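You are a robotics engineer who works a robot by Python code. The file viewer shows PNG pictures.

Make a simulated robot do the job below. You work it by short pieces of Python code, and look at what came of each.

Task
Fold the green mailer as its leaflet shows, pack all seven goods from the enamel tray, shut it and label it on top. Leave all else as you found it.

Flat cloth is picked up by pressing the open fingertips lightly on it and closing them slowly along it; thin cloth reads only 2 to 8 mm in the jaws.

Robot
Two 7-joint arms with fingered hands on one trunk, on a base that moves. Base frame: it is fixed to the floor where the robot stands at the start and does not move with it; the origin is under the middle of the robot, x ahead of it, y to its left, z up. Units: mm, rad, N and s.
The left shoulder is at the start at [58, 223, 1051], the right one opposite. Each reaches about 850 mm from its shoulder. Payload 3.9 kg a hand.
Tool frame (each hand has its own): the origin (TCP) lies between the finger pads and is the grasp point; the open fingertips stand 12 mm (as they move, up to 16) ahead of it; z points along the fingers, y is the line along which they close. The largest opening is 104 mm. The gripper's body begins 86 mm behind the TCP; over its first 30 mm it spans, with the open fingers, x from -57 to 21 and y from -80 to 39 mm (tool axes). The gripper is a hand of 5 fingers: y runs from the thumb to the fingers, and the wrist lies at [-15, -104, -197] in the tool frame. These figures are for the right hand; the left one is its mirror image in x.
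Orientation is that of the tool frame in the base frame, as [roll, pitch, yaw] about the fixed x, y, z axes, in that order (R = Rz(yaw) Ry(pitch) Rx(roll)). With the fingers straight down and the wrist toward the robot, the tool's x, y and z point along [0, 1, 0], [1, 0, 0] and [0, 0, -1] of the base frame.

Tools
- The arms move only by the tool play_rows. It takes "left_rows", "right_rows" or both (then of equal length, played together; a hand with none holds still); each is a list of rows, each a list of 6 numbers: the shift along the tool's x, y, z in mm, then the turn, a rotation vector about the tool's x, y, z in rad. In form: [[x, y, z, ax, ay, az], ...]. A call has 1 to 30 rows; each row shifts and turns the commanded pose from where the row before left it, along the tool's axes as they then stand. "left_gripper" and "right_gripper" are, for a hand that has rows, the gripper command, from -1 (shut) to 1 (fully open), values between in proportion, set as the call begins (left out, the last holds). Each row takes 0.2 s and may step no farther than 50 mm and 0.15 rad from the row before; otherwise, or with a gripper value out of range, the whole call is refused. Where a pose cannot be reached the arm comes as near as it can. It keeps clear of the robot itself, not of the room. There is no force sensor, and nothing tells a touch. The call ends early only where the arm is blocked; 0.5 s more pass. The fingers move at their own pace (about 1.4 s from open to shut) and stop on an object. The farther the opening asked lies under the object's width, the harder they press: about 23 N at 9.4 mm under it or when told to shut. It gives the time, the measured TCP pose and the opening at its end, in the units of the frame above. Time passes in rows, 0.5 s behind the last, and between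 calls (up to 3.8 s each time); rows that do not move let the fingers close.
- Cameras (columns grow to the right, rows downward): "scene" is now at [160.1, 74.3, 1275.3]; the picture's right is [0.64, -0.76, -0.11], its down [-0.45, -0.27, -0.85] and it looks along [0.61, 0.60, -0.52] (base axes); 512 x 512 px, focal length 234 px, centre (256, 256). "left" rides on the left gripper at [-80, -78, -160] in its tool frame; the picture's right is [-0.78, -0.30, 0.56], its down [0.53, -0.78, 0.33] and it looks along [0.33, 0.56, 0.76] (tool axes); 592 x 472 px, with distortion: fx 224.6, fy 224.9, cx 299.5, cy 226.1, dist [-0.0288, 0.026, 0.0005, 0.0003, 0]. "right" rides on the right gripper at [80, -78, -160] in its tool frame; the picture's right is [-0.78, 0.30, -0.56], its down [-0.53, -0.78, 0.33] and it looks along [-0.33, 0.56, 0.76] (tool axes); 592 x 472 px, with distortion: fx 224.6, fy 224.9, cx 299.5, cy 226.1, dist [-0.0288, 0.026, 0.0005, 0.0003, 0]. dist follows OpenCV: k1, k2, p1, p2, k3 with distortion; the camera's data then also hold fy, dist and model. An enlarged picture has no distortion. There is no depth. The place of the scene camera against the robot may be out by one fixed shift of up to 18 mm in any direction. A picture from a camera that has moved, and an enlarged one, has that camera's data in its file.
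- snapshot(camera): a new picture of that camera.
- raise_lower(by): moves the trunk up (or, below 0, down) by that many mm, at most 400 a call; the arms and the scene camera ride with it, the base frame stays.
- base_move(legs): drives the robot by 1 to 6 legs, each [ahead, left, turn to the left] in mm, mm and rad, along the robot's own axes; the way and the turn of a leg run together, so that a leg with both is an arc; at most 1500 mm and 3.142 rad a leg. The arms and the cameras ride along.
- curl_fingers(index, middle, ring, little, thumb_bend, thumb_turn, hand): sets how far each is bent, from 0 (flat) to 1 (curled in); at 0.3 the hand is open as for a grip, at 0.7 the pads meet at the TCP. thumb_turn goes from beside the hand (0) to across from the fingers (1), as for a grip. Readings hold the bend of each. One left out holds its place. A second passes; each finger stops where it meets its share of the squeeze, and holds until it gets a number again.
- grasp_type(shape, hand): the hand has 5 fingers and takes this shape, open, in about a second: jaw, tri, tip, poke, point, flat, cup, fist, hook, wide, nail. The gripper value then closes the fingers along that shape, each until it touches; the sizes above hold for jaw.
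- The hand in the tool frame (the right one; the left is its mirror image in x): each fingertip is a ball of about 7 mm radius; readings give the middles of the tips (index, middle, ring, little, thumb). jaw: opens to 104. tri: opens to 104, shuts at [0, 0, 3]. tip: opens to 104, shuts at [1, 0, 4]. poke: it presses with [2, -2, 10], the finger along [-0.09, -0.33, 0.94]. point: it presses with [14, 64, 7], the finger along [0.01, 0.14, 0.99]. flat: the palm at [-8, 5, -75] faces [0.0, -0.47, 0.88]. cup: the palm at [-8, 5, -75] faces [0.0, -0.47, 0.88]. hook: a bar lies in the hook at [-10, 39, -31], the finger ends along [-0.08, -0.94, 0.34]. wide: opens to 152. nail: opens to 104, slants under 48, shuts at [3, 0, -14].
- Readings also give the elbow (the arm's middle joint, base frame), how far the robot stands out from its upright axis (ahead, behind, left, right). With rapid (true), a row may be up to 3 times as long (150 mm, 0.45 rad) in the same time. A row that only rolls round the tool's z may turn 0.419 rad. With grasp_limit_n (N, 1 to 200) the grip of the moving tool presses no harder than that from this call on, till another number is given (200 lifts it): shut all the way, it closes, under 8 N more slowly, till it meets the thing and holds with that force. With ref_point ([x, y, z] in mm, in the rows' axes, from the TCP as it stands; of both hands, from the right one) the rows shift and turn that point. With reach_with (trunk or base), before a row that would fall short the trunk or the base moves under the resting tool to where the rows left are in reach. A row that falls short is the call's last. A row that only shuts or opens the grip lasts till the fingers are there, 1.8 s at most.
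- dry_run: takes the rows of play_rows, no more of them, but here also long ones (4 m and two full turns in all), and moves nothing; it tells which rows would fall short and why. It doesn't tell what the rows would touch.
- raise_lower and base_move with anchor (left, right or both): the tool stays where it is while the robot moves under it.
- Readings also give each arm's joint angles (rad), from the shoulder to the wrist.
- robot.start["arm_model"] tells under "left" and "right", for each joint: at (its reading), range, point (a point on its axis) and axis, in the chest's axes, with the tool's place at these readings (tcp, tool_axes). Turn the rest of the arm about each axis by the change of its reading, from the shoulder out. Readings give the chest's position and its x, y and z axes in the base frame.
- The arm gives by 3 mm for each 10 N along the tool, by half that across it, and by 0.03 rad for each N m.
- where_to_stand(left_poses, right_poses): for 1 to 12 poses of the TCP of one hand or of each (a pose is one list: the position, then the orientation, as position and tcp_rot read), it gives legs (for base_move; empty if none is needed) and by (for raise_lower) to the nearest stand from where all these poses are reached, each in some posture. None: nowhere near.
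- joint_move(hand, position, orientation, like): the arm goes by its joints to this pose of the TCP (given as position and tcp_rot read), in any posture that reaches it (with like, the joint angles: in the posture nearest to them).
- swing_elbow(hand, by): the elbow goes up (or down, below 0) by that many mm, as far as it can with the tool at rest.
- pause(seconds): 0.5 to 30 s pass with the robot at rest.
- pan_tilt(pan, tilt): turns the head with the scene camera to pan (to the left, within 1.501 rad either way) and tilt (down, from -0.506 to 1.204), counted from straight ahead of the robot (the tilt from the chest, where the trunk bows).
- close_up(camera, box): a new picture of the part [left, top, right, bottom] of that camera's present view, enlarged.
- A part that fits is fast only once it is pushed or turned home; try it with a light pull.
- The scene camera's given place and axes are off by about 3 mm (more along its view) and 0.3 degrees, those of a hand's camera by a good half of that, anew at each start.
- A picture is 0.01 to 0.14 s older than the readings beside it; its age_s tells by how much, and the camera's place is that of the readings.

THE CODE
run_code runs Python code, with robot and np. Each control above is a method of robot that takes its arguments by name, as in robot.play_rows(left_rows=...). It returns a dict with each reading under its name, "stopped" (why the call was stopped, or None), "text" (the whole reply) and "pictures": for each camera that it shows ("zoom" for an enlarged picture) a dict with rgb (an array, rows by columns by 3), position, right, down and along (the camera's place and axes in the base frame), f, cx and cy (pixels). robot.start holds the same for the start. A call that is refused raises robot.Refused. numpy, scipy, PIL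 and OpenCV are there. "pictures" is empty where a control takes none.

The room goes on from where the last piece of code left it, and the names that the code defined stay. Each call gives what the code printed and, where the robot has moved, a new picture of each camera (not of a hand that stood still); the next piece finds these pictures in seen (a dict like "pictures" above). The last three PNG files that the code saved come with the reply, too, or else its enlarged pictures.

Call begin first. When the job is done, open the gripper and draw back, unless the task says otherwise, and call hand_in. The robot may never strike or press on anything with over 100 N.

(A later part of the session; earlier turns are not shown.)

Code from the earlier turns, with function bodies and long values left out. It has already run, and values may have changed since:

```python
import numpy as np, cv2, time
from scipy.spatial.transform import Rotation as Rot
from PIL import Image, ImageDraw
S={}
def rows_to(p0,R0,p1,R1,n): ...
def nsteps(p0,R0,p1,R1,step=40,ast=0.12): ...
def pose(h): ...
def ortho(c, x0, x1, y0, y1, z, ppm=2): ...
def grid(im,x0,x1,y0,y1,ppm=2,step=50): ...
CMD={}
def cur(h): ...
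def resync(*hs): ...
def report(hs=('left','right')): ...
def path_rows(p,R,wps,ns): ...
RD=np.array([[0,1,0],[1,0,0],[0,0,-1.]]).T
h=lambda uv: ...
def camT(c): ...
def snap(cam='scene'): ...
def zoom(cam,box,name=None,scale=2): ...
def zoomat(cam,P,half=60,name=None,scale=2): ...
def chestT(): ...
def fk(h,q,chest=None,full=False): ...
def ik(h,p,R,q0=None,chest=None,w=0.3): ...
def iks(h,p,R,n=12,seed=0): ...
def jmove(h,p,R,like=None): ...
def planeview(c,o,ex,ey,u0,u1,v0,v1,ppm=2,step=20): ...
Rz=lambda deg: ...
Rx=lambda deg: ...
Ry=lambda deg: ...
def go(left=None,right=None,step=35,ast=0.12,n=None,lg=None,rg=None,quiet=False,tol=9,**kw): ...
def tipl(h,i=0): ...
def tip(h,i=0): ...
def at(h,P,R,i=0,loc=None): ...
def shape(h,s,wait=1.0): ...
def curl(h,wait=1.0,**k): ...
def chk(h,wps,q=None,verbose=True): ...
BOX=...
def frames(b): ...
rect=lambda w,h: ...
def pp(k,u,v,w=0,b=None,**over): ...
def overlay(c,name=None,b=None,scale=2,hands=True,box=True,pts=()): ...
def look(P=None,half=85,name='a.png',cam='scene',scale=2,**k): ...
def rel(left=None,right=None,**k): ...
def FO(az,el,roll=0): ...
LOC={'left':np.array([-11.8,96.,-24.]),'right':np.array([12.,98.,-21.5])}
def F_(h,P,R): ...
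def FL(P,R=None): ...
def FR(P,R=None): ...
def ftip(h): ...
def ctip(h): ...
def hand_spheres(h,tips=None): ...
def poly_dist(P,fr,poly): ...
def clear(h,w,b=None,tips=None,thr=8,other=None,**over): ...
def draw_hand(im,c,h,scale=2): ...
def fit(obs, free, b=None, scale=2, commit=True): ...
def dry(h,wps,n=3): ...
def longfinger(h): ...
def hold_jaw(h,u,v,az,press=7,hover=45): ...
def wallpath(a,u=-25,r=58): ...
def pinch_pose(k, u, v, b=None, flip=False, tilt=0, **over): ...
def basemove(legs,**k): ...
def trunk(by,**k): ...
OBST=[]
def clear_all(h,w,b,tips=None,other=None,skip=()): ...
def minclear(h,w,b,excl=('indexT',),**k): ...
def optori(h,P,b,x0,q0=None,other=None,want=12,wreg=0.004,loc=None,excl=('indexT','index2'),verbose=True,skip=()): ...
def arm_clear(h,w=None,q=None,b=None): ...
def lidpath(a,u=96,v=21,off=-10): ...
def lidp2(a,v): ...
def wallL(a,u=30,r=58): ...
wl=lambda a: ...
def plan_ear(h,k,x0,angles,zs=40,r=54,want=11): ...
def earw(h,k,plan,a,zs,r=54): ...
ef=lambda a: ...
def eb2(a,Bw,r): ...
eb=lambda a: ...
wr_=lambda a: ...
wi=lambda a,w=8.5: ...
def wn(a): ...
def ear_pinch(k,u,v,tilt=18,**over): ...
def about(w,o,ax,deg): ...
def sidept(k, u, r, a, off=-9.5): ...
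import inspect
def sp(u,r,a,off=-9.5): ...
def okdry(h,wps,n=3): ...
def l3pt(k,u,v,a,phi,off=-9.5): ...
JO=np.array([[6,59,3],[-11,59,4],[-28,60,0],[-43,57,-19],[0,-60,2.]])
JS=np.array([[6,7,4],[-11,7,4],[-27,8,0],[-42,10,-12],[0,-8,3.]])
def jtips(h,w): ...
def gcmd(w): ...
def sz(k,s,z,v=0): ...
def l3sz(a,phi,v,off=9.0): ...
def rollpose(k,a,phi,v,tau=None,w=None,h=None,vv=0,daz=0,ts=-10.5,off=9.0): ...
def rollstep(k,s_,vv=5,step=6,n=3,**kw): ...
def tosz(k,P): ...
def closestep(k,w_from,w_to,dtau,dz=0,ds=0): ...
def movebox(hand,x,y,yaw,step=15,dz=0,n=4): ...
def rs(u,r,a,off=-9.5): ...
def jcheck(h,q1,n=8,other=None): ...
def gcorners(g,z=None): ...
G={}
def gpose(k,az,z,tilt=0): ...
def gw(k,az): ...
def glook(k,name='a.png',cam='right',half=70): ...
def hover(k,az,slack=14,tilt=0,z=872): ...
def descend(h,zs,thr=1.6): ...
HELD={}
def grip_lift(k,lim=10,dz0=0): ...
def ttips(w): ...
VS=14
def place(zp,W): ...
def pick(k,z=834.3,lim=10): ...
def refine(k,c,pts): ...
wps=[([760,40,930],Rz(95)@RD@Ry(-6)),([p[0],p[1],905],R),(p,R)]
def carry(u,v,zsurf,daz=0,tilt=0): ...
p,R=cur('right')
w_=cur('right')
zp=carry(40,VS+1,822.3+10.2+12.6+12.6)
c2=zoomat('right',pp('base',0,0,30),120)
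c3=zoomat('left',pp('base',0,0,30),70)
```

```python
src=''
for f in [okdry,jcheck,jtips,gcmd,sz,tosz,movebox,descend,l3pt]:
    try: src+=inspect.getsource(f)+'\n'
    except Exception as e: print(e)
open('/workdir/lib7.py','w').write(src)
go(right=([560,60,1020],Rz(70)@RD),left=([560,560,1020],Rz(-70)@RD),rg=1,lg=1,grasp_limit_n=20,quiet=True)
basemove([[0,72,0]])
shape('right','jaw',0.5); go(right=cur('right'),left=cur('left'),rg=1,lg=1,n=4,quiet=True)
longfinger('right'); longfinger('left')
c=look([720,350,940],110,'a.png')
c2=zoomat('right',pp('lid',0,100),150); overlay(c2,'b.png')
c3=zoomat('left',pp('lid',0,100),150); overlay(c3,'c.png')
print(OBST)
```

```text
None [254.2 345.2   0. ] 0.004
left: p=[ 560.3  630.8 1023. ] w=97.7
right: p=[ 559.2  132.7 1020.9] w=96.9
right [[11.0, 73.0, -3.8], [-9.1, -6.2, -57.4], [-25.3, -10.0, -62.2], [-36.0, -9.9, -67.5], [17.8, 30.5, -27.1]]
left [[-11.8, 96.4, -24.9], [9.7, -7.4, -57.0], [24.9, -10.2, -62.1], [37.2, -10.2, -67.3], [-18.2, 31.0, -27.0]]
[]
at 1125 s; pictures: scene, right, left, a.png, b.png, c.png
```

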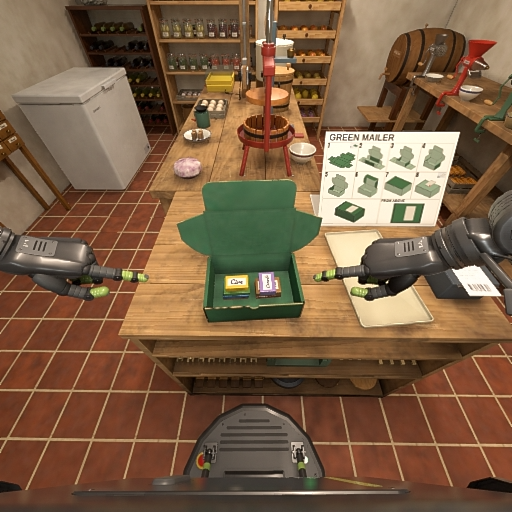

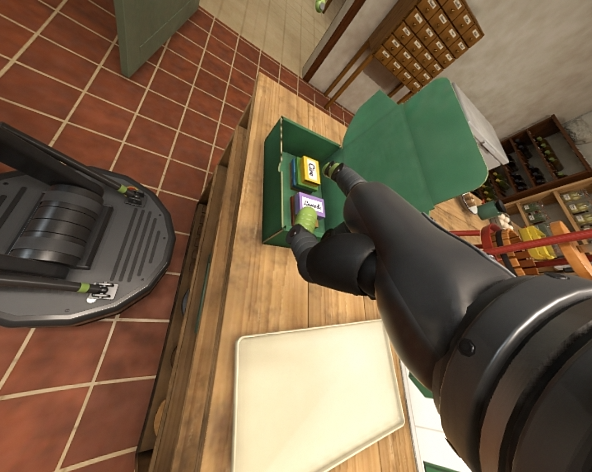

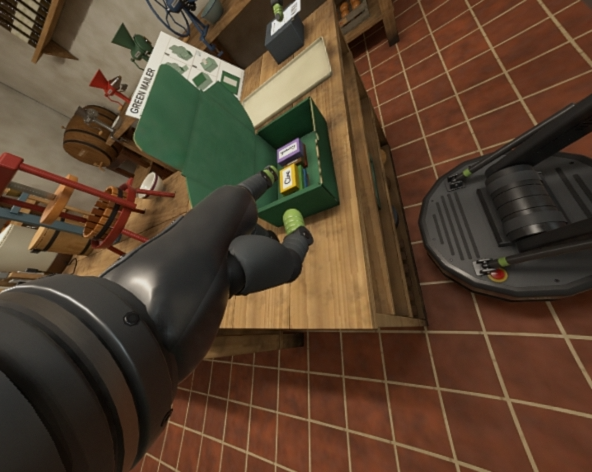

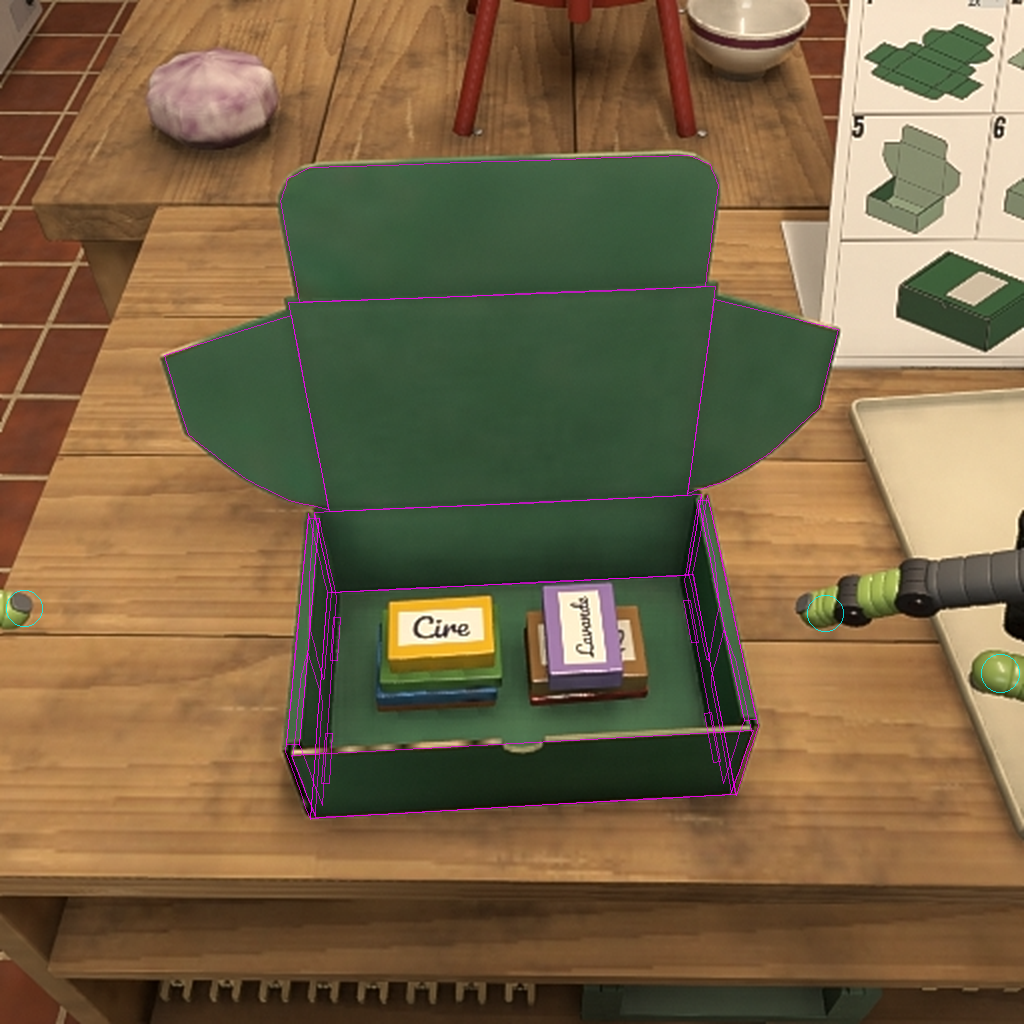

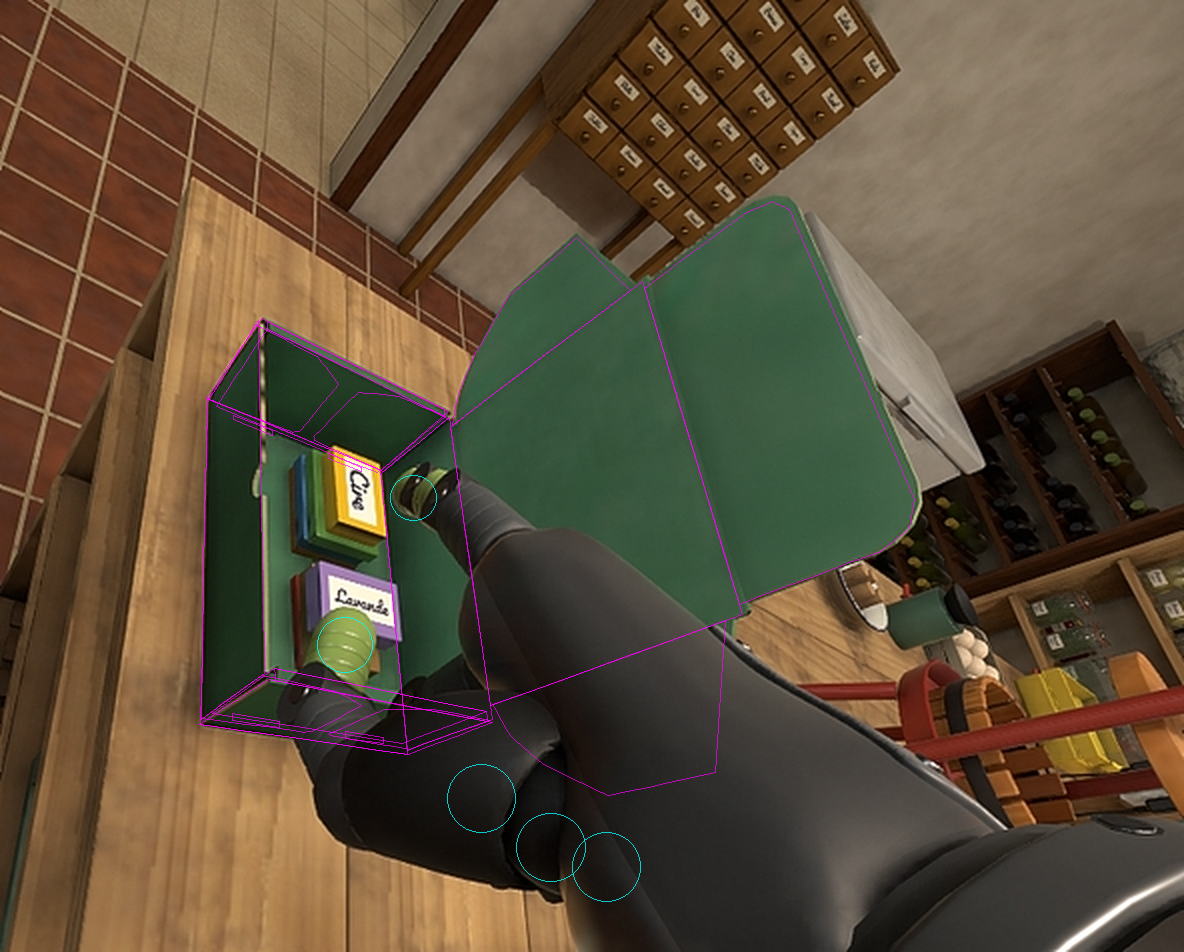

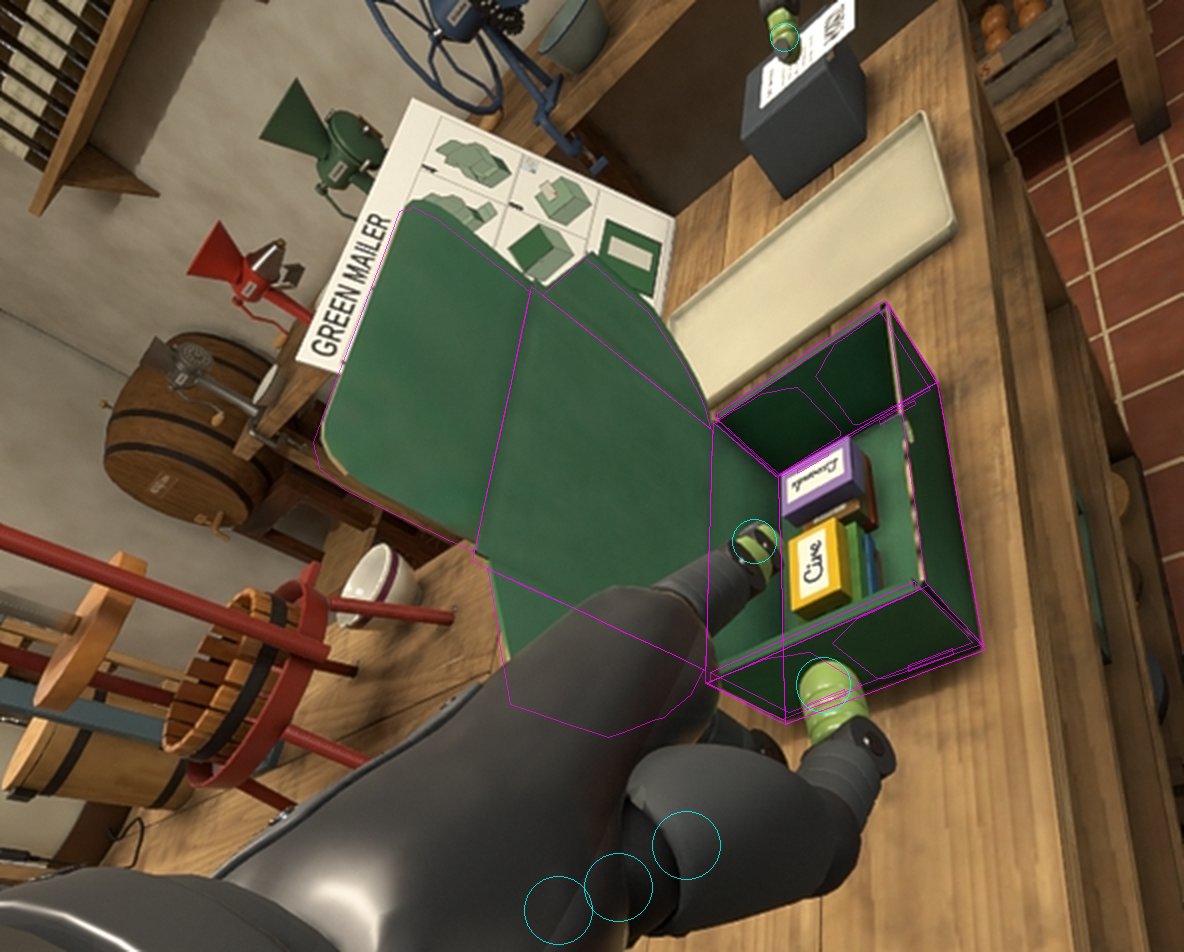

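```python
print(S['right_fingertips'][0],S['right_bend'])
zoom('scene',[315,125,465,230],'a.png',scale=2)
OBST[:]=[([590,-112,820],[940,106,836]),([955,-240,820],[1080,118,1110]),([660,-280,820],[800,-150,905])]
LL=LOC['left']=np.array([-11.8,96,-24.]); LR=LOC['right']=np.array([11.8,96,-24.])
TL=np.array(S['left_fingertips']); TR=TL*np.array([-1,1,1])
def tuckpt(u,v,a,off=-9.5,**o): return pp('tuck',u,v,off,tuck=a,**o)
wl=at('left',pp('lid',-30,130,8),FO(-45,12,0),loc=LL); ql=chk('left',wl); print(minclear('left',wl,BOX,tips=TL))
q=None; RT=FO(88,48,0)
for a in (-10,0,20,40,60,75,90,100):
    w=at('right',tuckpt(-60,57,a),RT,loc=LR); q=chk('right',w,q,verbose=False)
    b=dict(BOX,tuck=max(a,0))
    print(a,w[0].round(),q.round(2),minclear('right',w,b,tips=TR,other=wl),minclear('left',wl,b,tips=TL,excl=(),skip=('lid',))[0])
```

```text
[12.1, 95.8, -25.1] [0.0, 1.0, 1.0, 1.0, 0.99, 0.87]
left [723. 385. 963.] err 0.0 [ 0.63  0.66 -0.79  2.05  0.71 -0.82  0.25] margin 0.46 elbow [431. 755. 998.]
[(5.9, 'lid:index2'), (13.6, 'tuck:index2'), (30.3, 'WL:palm')]
-10 [ 811.  197. 1090.] [ 1.65  0.49 -1.35  1.05  1.89 -1.53 -0.93] [(9.3, 'tuck:index2'), (56.7, 'lid:index2'), (67.8, 'WR:thumbT')] (12.3, 'tuck:indexT')
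0 [ 801.  196. 1094.] [ 1.65  0.52 -1.35  1.11  1.89 -1.52 -0.9 ] [(0.4, 'tuck:index2'), (57.1, 'lid:index2'), (70.1, 'WR:thumbT')] (12.3, 'tuck:indexT')
20 [ 781.  195. 1095.] [ 1.65  0.58 -1.34  1.24  1.9  -1.51 -0.83] [(3.8, 'tuck:index2'), (57.3, 'lid:index2'), (73.5, 'WR:thumbT')] (12.3, 'tuck:indexT')
40 [ 762.  194. 1089.] [ 1.63  0.63 -1.34  1.35  1.9  -1.48 -0.78] [(6.0, 'tuck:index2'), (56.7, 'lid:index2'), (70.6, 'hand:index2')] (11.8, 'tuck:palm')
60 [ 746.  193. 1078.] [ 1.61  0.68 -1.35  1.45  1.89 -1.45 -0.74] [(7.7, 'tuck:index2'), (55.5, 'lid:index2'), (64.7, 'hand:index2')] (1.1, 'tuck:palm')
75 [ 737.  192. 1065.] [ 1.59  0.71 -1.35  1.5   1.88 -1.42 -0.73] [(8.6, 'tuck:index2'), (54.1, 'lid:index2'), (59.5, 'hand:index2')] (-8.4, 'tuck:palm')
90 [ 731.  192. 1051.] [ 1.56  0.72 -1.36  1.54  1.87 -1.39 -0.72] [(9.0, 'tuck:index2'), (48.3, 'lid:ring1'), (52.5, 'WR:ring1')] (-16.9, 'tuck:palm')
100 [ 730.  192. 1041.] [ 1.54  0.73 -1.37  1.55  1.86 -1.38 -0.72] [(9.0, 'tuck:index2'), (42.2, 'lid:ring1'), (44.7, 'WR:ring1')] (-8.9, 'tuck:middle1')
at 1125 s; pictures: a.png
```

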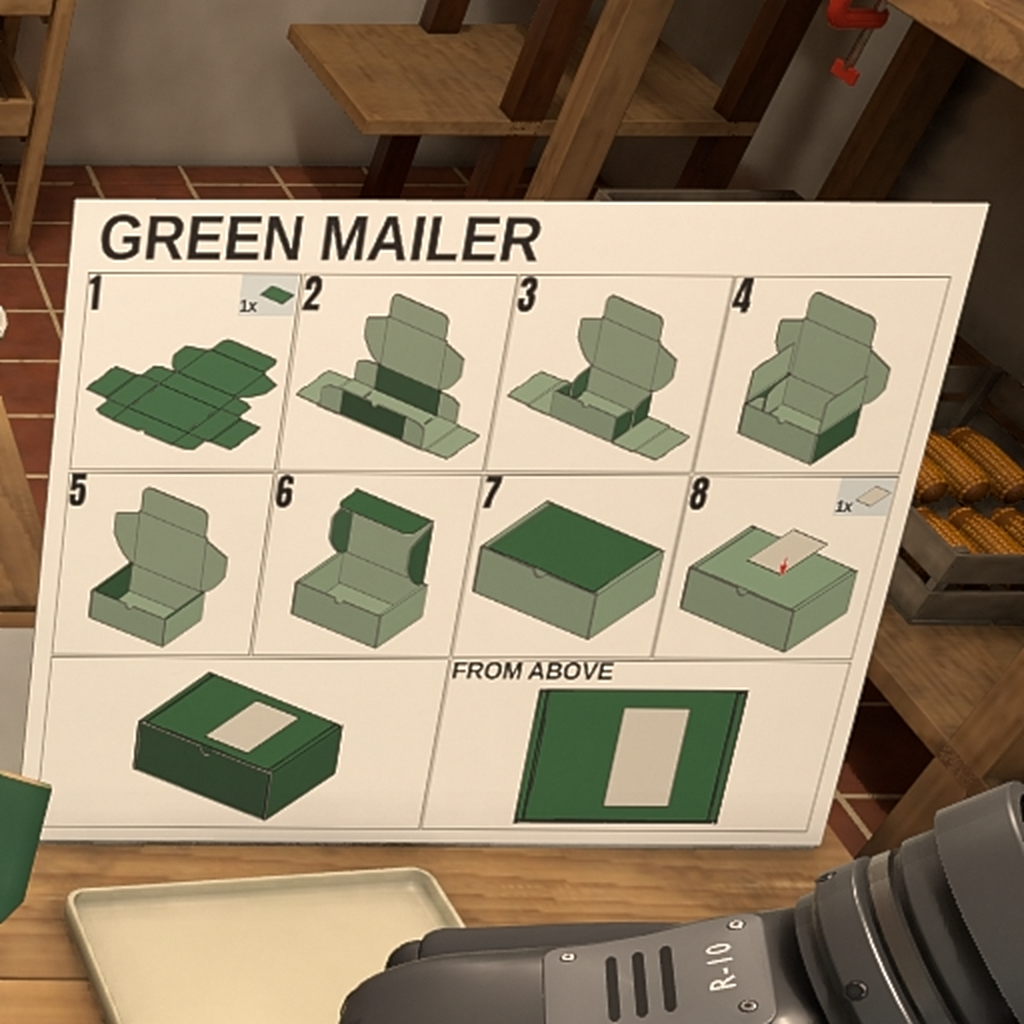

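```python
for az in (-40,-55,-68):
  for el in (-12,-3,5):
    for v in (128,):
        wl=at('left',pp('lid',-30,v,8),FO(az,el,0),loc=LL); ql=chk('left',wl,verbose=False); e=np.linalg.norm(fk('left',ql)[0]-wl[0])
        print(az,el,v,'e %.0f'%e,ql.round(2),[minclear('left',wl,dict(BOX,tuck=a),tips=TL,excl=(),skip=('lid',))[0] for a in (60,80,100)])
```

```text
-40 -12 128 e 0 [ 0.74  0.74 -1.29  1.91  2.32  0.42 -1.39] [(14.4, 'tuck:indexT'), (13.8, 'tuck:indexT'), (10.9, 'tuck:indexT')]
-40 -3 128 e 0 [ 0.21  0.32 -0.43  2.01  0.61 -0.66 -0.18] [(14.3, 'tuck:indexT'), (13.7, 'tuck:indexT'), (-0.1, 'tuck:palm')]
-40 5 128 e 0 [ 0.45  0.57 -0.69  2.07  0.47 -0.74  0.29] [(14.2, 'tuck:indexT'), (5.5, 'tuck:palm'), (-14.1, 'tuck:palm')]
-55 -12 128 e 0 [ 0.5   0.62 -0.79  1.73  1.91 -0.25 -1.14] [(8.0, 'WL:palm'), (8.0, 'WL:palm'), (8.0, 'WL:palm')]
-55 -3 128 e 0 [ 0.58  0.68 -0.82  1.83  1.33 -0.36 -0.47] [(9.0, 'WL:palm'), (9.0, 'WL:palm'), (2.2, 'tuck:palm')]
-55 5 128 e 0 [ 0.63  0.69 -0.8   1.89  1.15 -0.57 -0.24] [(2.6, 'tuck:palm'), (-2.0, 'tuck:palm'), (-11.8, 'tuck:palm')]
-68 -12 128 e 0 [ 0.6   0.57 -0.77  1.51  2.24 -0.61 -1.45] [(-17.1, 'WL:palm'), (-17.1, 'WL:palm'), (-17.1, 'WL:palm')]
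-68 -3 128 e 0 [ 0.71  0.66 -0.86  1.6   2.01 -0.58 -1.13] [(-17.1, 'WL:palm'), (-17.1, 'WL:palm'), (-17.1, 'WL:palm')]
-68 5 128 e 0 [ 0.82  0.72 -0.95  1.66  1.82 -0.61 -0.85] [(-15.7, 'WL:palm'), (-15.7, 'WL:palm'), (-15.7, 'WL:palm')]
at 1125 s; pictures: none, as the robot has not moved
```

```python
RS=FO(-38,-3,0)
wl=at('left',pp('lid',-30,127,9),RS,loc=LL)
wpl=[(wl[0]+np.array([-110,110,40]),FO(-45,8,0)),(wl[0]+np.array([-35,20,0]),RS),wl]
wr=at('right',tuckpt(-60,57,-12),RT,loc=LR)
wpr=[(np.array([680,110,1130.]),FO(80,44,0)),(wr[0]+np.array([0,-40,60]),RT),wr]
def pathclear(h,wps,b=None,tips=None,n=6,**k):
    p0,R0=cur(h); out=[]
    for p1,R1 in wps:
        rv=Rot.from_matrix(R0.T@R1).as_rotvec()
        out.append(min(minclear(h,(p0+(np.array(p1)-p0)*t,R0@Rot.from_rotvec(rv*t).as_matrix()),b or BOX,tips=tips,excl=(),**k)[0] for t in np.linspace(0,1,n+1)[1:]))
        p0,R0=np.array(p1),R1
    print(h,out); return out
pathclear('left',wpl); pathclear('right',wpr)
okdry('left',wpl,5); okdry('right',wpr,5)
go(left=wpl[:2],right=wpr[:2],quiet=True); go(left=wpl[2],right=wpr[2],step=12)
print(S['left_joint angles'],S['right_joint angles'])
c=look([740,350,1000],110,'a.png')
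```

```text
left [(99.4, 'L:thumb1'), (35.9, 'lid:indexT'), (2.3, 'lid:indexT')]
right [(110.8, 'tuck:indexT'), (37.3, 'tuck:indexT'), (10.9, 'tuck:index2')]
left: p=[731.1 367.5 940.7] w=52.5 err=[ 0.8  0.7 -2.7] aerr=[-0.     0.003  0.003]
right: p=[ 812.7  197.5 1088.6] w=50.9 err=[ 0.1  0.5 -0.8] aerr=[0.003 0.004 0.   ]
[0.421, 0.604, -0.806, 2.037, 0.145, -0.522, 0.576] [1.627, 0.485, -1.306, 1.051, 1.862, -1.546, -0.932]
at 1131 s; pictures: scene, right, left, a.png
```

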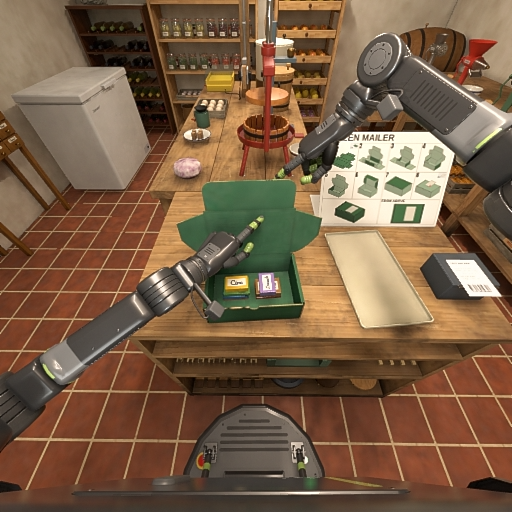

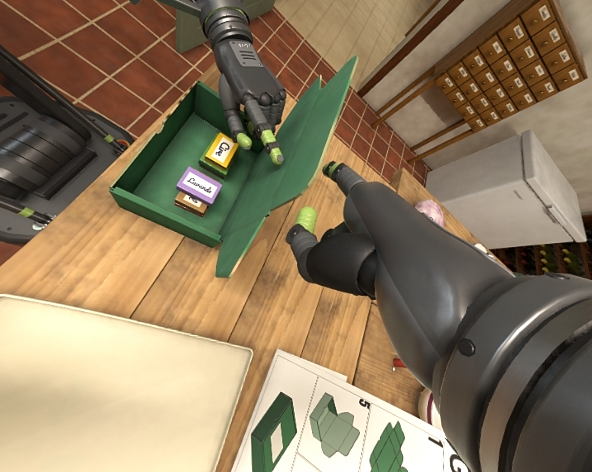

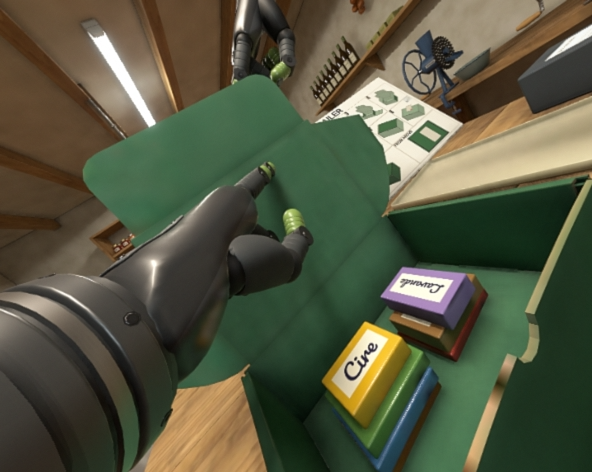

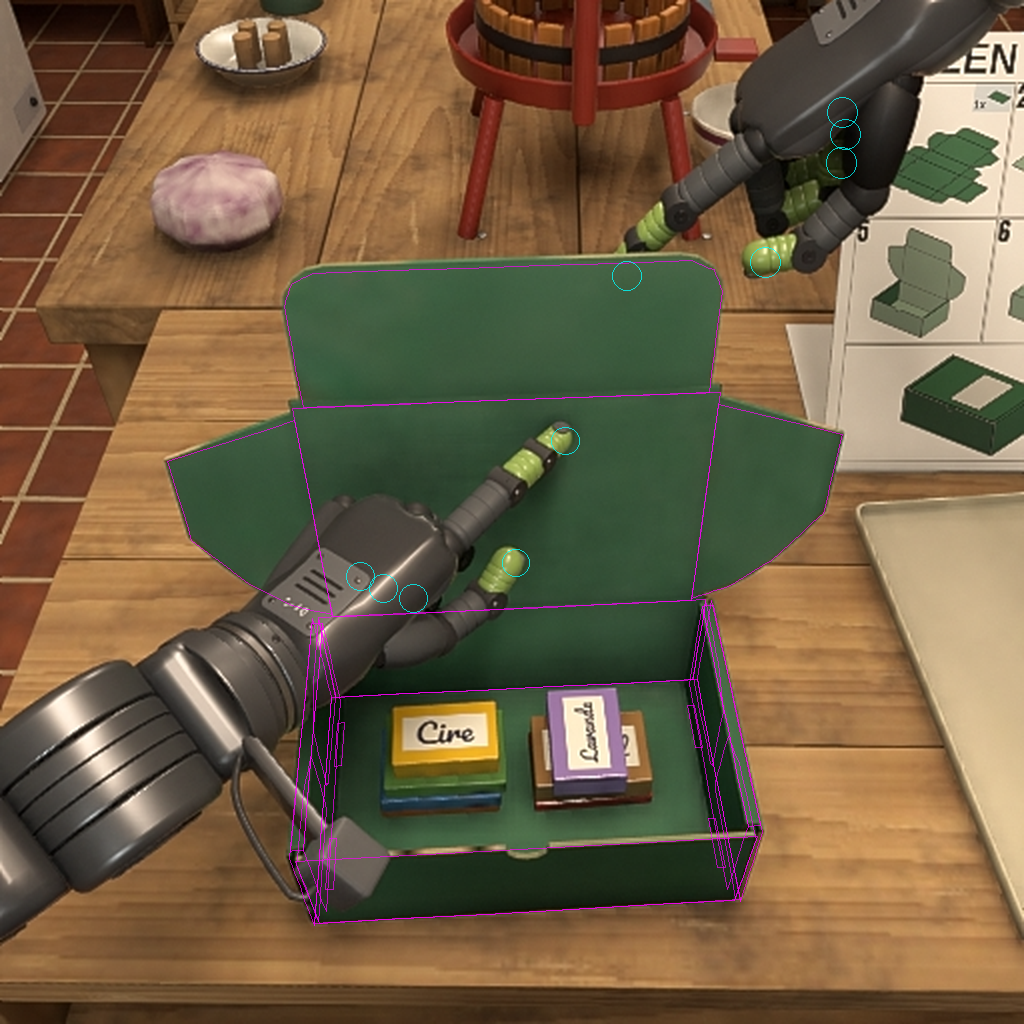

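```python
wps=[at('right',tuckpt(-60,56,a),RT,loc=LR) for a in (0,12,24,36,48,58)]
go(right=wps,step=7)
bb=dict(BOX,tuck=52,lid=0)
c=look([740,350,1000],110,'a.png',b=bb)
c2=zoomat('right',pp('lid',-100,148),110); overlay(c2,'b.png',b=bb)
print(tipl('left'),tipl('right'))
```

```text
right: p=[ 748.8  193.9 1079.4] w=54.3 err=[0.8 0.9 1.1] aerr=[ 0.011  0.007 -0.015]
[ -9.5  95.7 -25. ] [ 13.4  99.4 -28.5]
at 1134 s; pictures: scene, right, a.png, b.png
```

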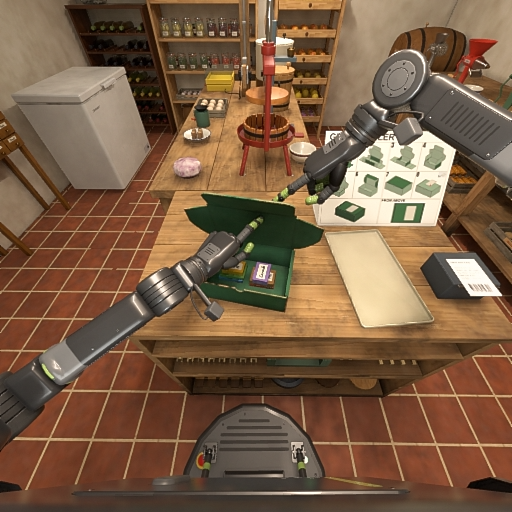

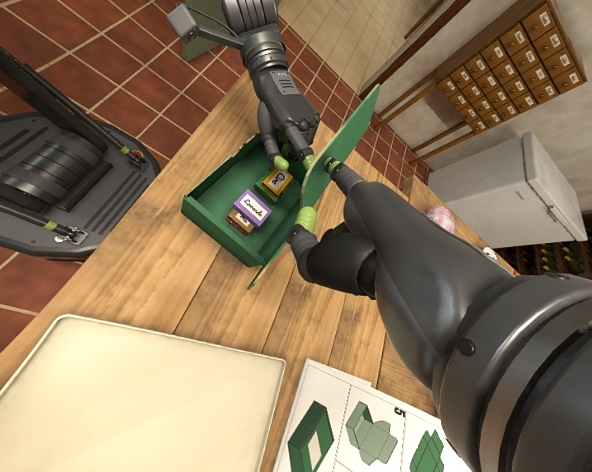

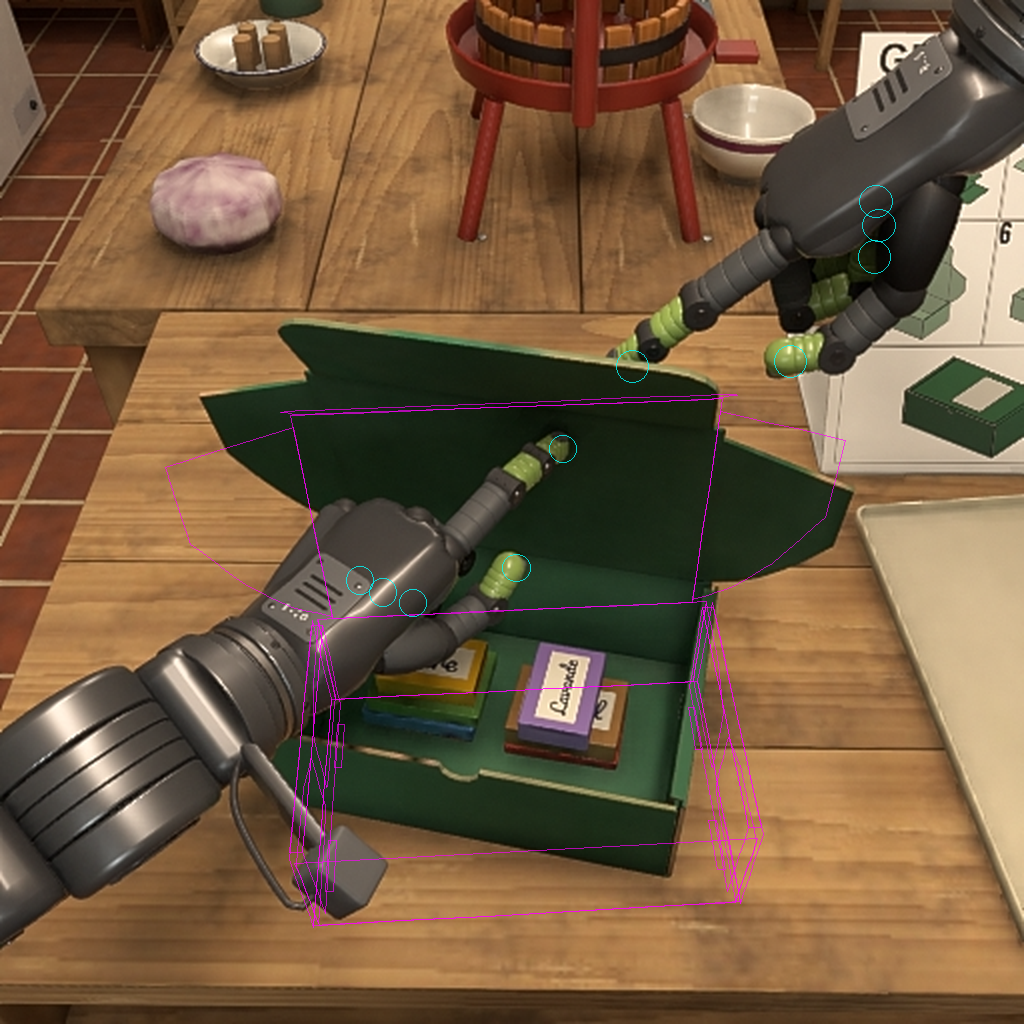

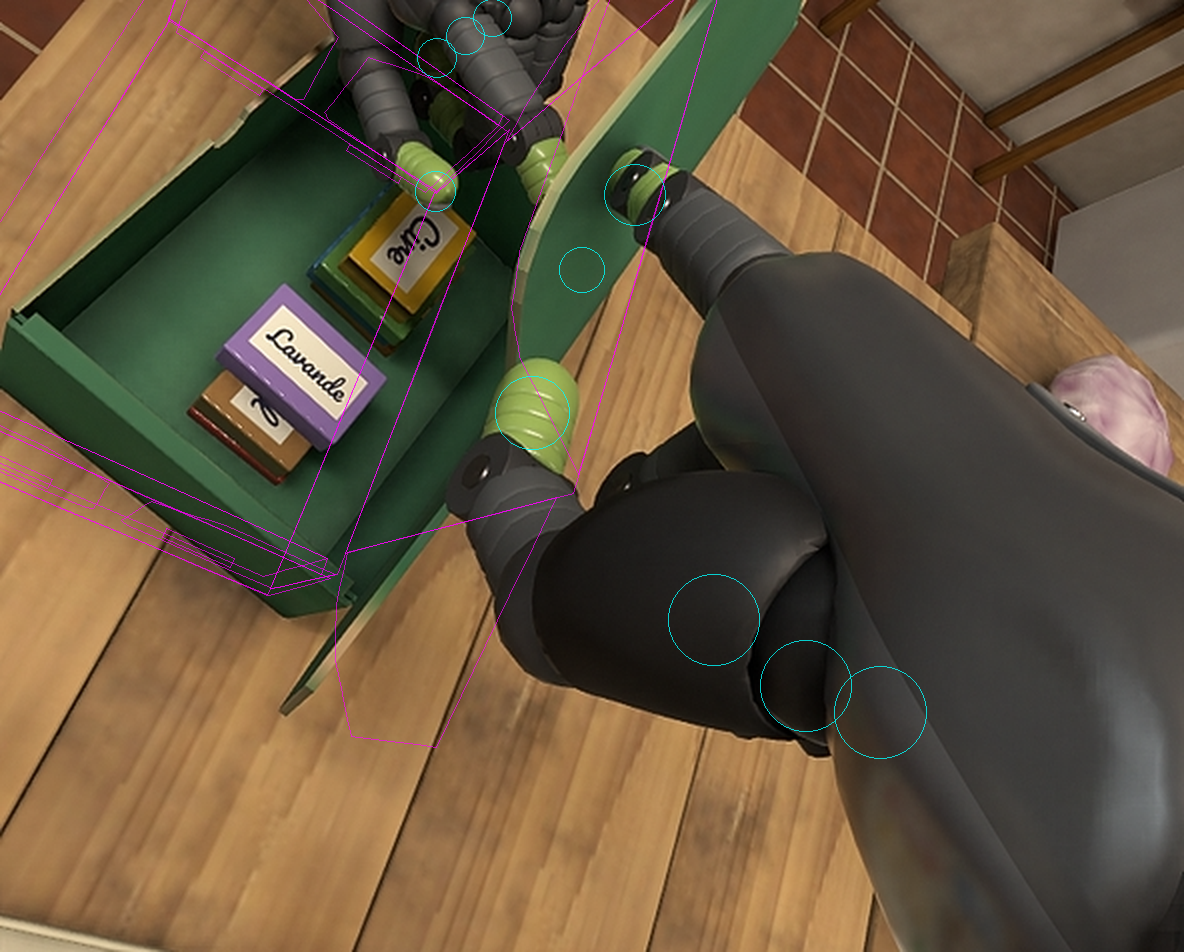

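```python
obs=[(c,(676,805),'F',-116.2,78.5),(c,(668,876),'base',-119.2,-77.2),(c,(201,398),'WL',119,68.5),(c,(852,490),'WR',119,68.5),(c,(304,373),'lid',107.5,148.5),(c,(724,431),'lid',-107.5,148.5),(c,(712,586),'B',-116.2,76.5),(c,(459,772),'F',0,76),(c,(296,321),'tuck',86,72),(c,(690,372),'tuck',-86,72),
(c2,(14,316),'F',-116.2,78.5),(c2,(352,600),'B',-116.2,76.5),(c2,(310,694),'WR',119,68.5),(c2,(286,712),'WR',65,68.5)]
fit(obs,['x','y','yaw','lid','tuck'],b=dict(BOX,x=715,yaw=-10,lid=15,tuck=30),commit=False)
wps=[at('right',tuckpt(-60,56,a),RT,loc=LR) for a in (48,36,24,12,0,-15,-30)]
go(right=wps,step=7)
p,R=cur('left'); go(left=(p+np.array([-45,20,0]),R),step=12)
c=look([740,350,980],110,'a.png')
c2=zoomat('right',pp('lid',-100,100),130); overlay(c2,'b.png',box=False)
```

```text
{'x': 729.53, 'y': 363.22, 'yaw': -12.28, 'lid': 15.21, 'tuck': 18.13} res mm [3.  1.5 1.5 0.7 2.7 2.  0.2 0.7 2.9 2.8 2.4 3.  3.  1. ]
right: p=[ 826.4  198.5 1078.9] w=50.8 err=[-0.4  0.7  0.7] aerr=[0.004 0.006 0.001]
left: p=[684.  388.7 942.7] w=50.7 err=[-1.4  1.9 -0.7] aerr=[-0.001  0.005 -0.001]
at 1139 s; pictures: scene, right, left, a.png, b.png
```

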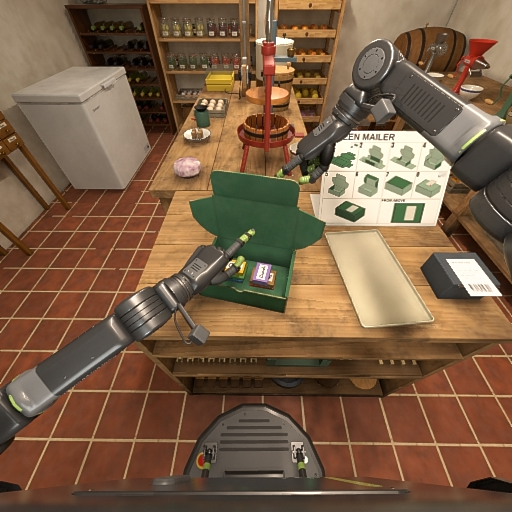

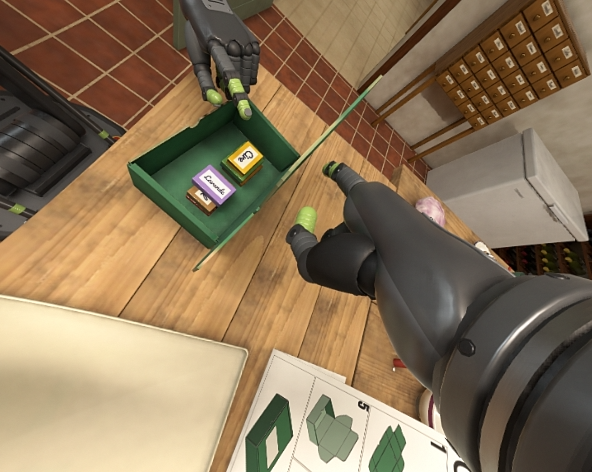

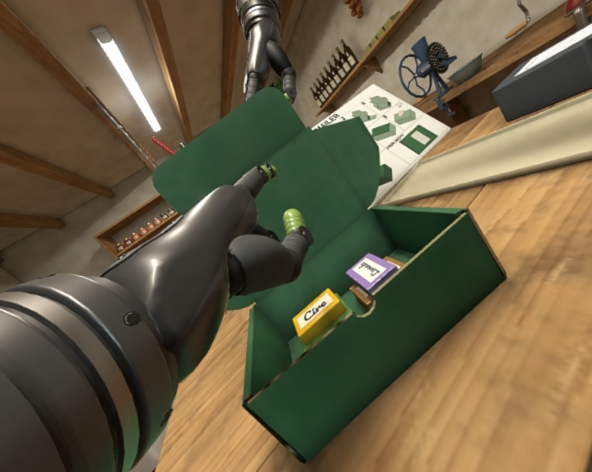

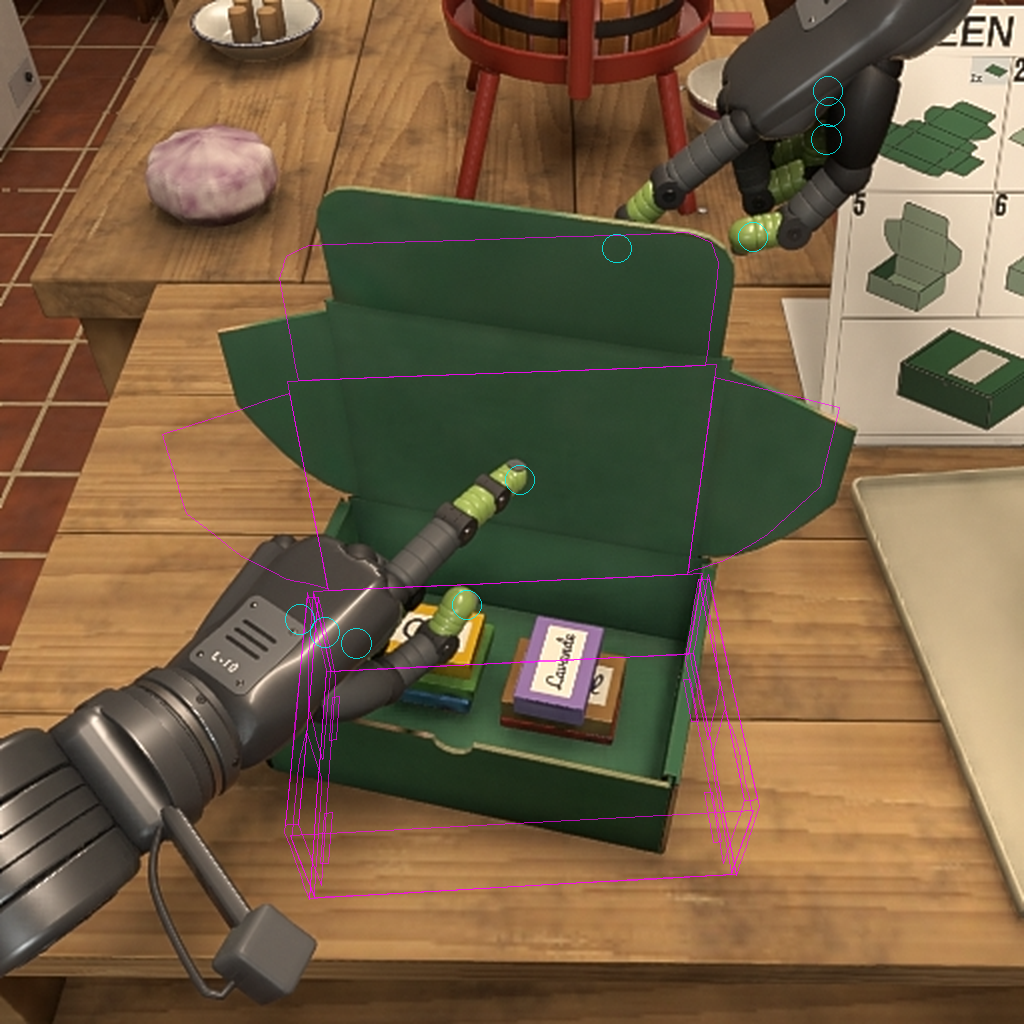

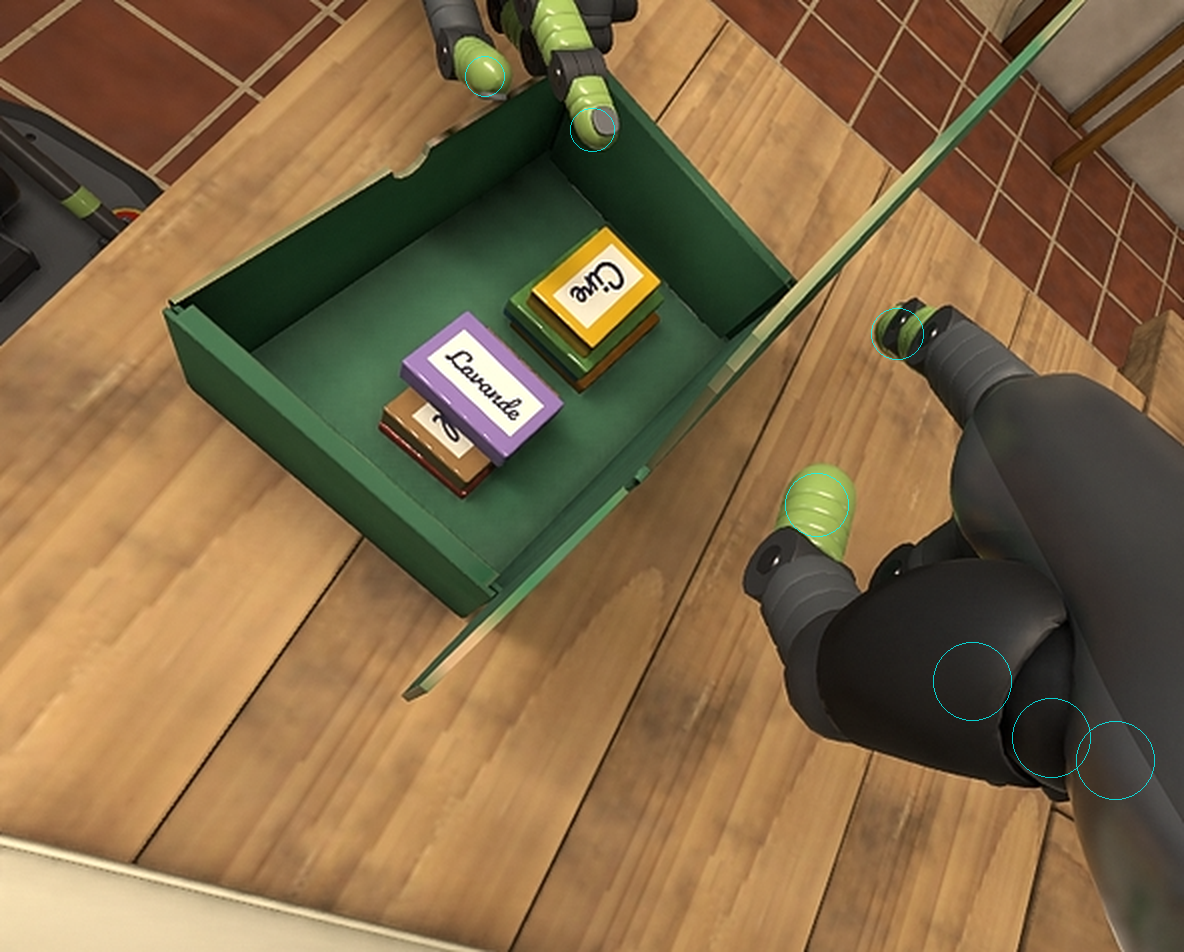

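```python
import subprocess
import inspect
print(BOX)
BOX.update(x=729.5,y=363,yaw=-12.3,F=88,B=87.6,lid=1,tuck=1)
c=zoomat('scene',[740,360,960],150); overlay(c,'a.png',scale=2)
s=snap('scene'); Image.fromarray(s['rgb']).resize((1024,1024),Image.LANCZOS).save('b.png')
print(pose('left')[0],pose('right')[0]); print(S['left_joint angles'],S['right_joint angles'])
```

```text
{'x': 683.54, 'y': 348.57, 'z': 821.8, 'yaw': 3.5, 'F': 87.96, 'B': 87.6, 'FL': 90, 'FR': 90, 'BL': 90, 'BR': 90, 'L': 90, 'R': 90, 'L2': 90, 'R2': 90, 'L3': 90, 'R3': 90, 'lid': -2.07, 'tuck': 0, 'WL': 0, 'WR': 0, 'pitch': 0, 'roll': 0}
[684.004 388.728 942.7  ] [ 826.48   198.657 1079.1  ]
[0.278, 0.689, -0.744, 2.197, 0.094, -0.539, 0.602] [1.614, 0.442, -1.299, 0.96, 1.843, -1.55, -0.984]
at 1139 s; pictures: a.png, b.png
```

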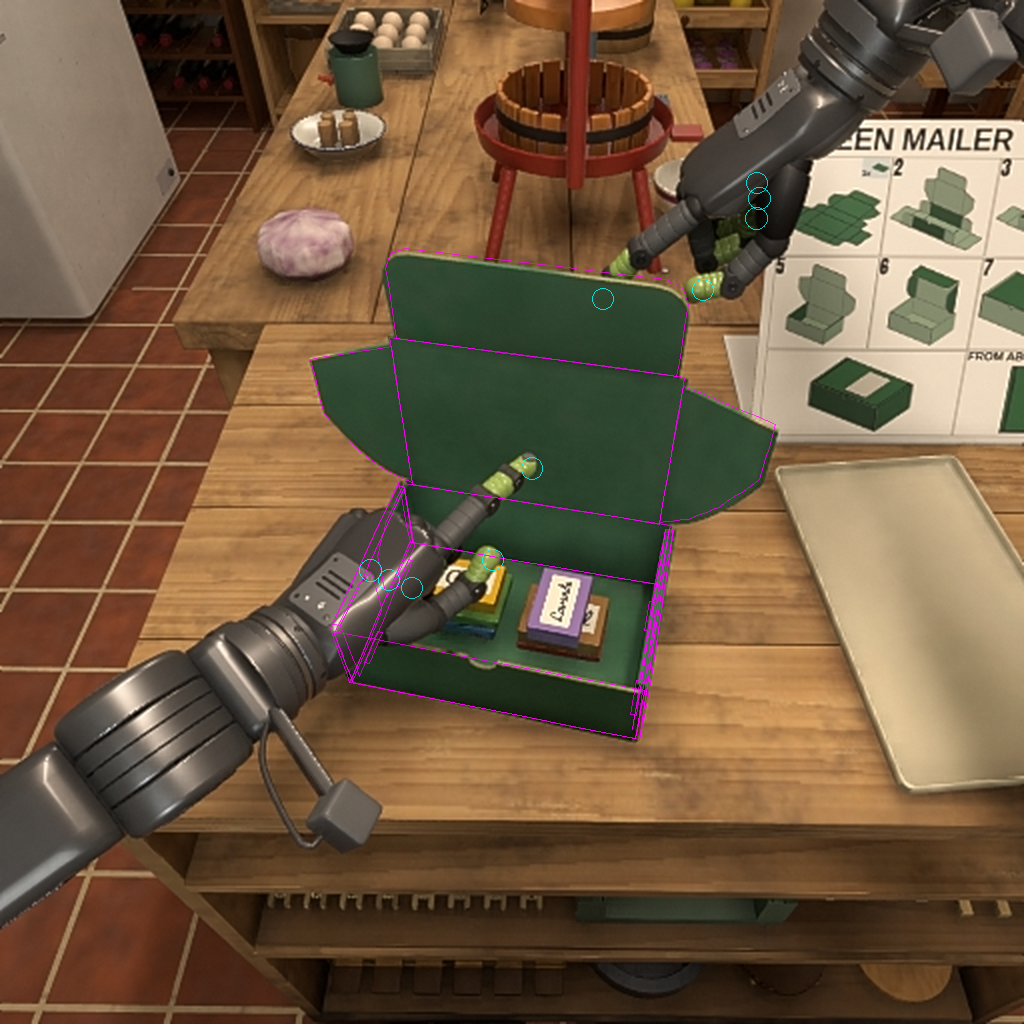

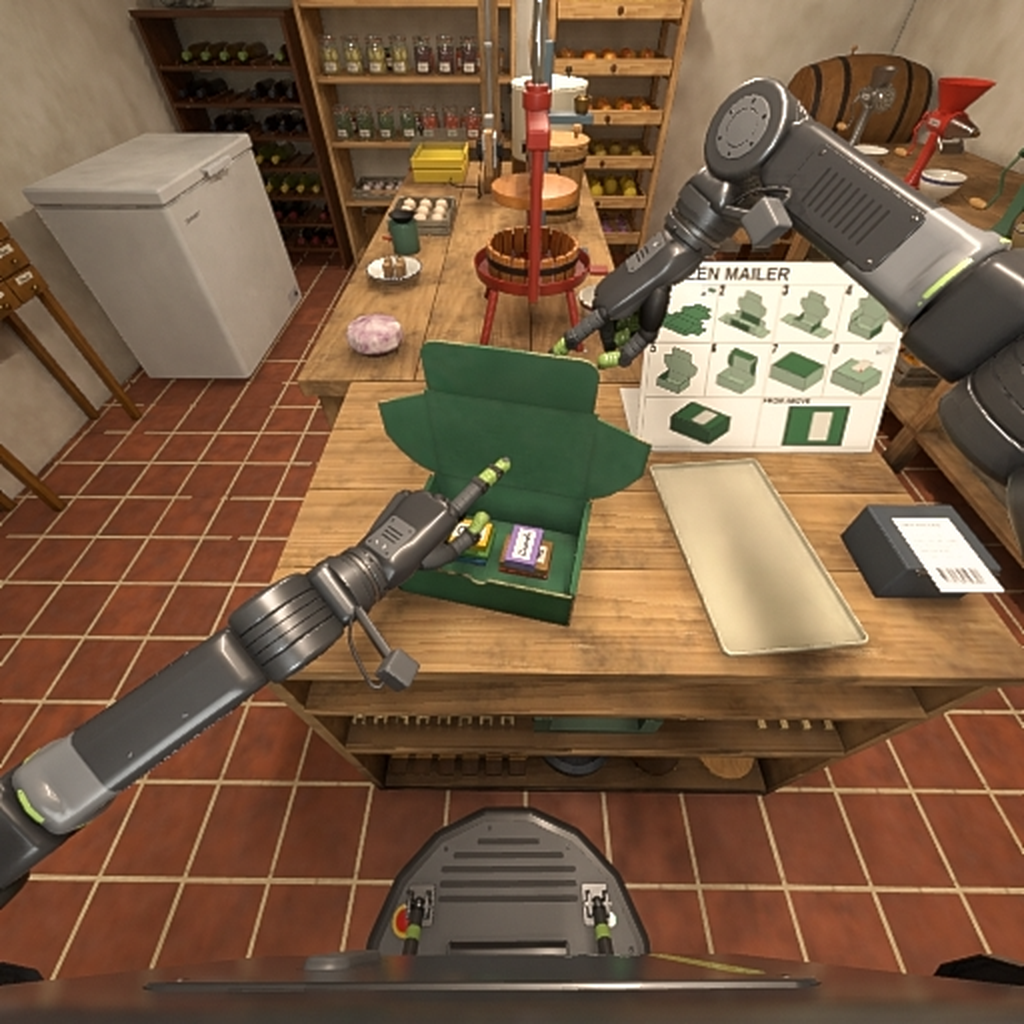

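```python
c=zoom('scene',[318,165,452,228],'a.png',scale=2.5)
print(JS,JO,TL,TR,LOC)
```

```text
[[  6.   7.   4.]
 [-11.   7.   4.]
 [-27.   8.   0.]
 [-42.  10. -12.]
 [  0.  -8.   3.]] [[  6.  59.   3.]
 [-11.  59.   4.]
 [-28.  60.   0.]
 [-43.  57. -19.]
 [  0. -60.   2.]] [[-11.8  96.4 -24.9]
 [  9.7  -7.4 -57. ]
 [ 24.9 -10.2 -62.1]
 [ 37.2 -10.2 -67.3]
 [-18.2  31.  -27. ]] [[ 11.8  96.4 -24.9]
 [ -9.7  -7.4 -57. ]
 [-24.9 -10.2 -62.1]
 [-37.2 -10.2 -67.3]
 [ 18.2  31.  -27. ]] {'left': array([-11.8,  96. , -24. ]), 'right': array([ 11.8,  96. , -24. ])}
at 1139 s; pictures: a.png
```

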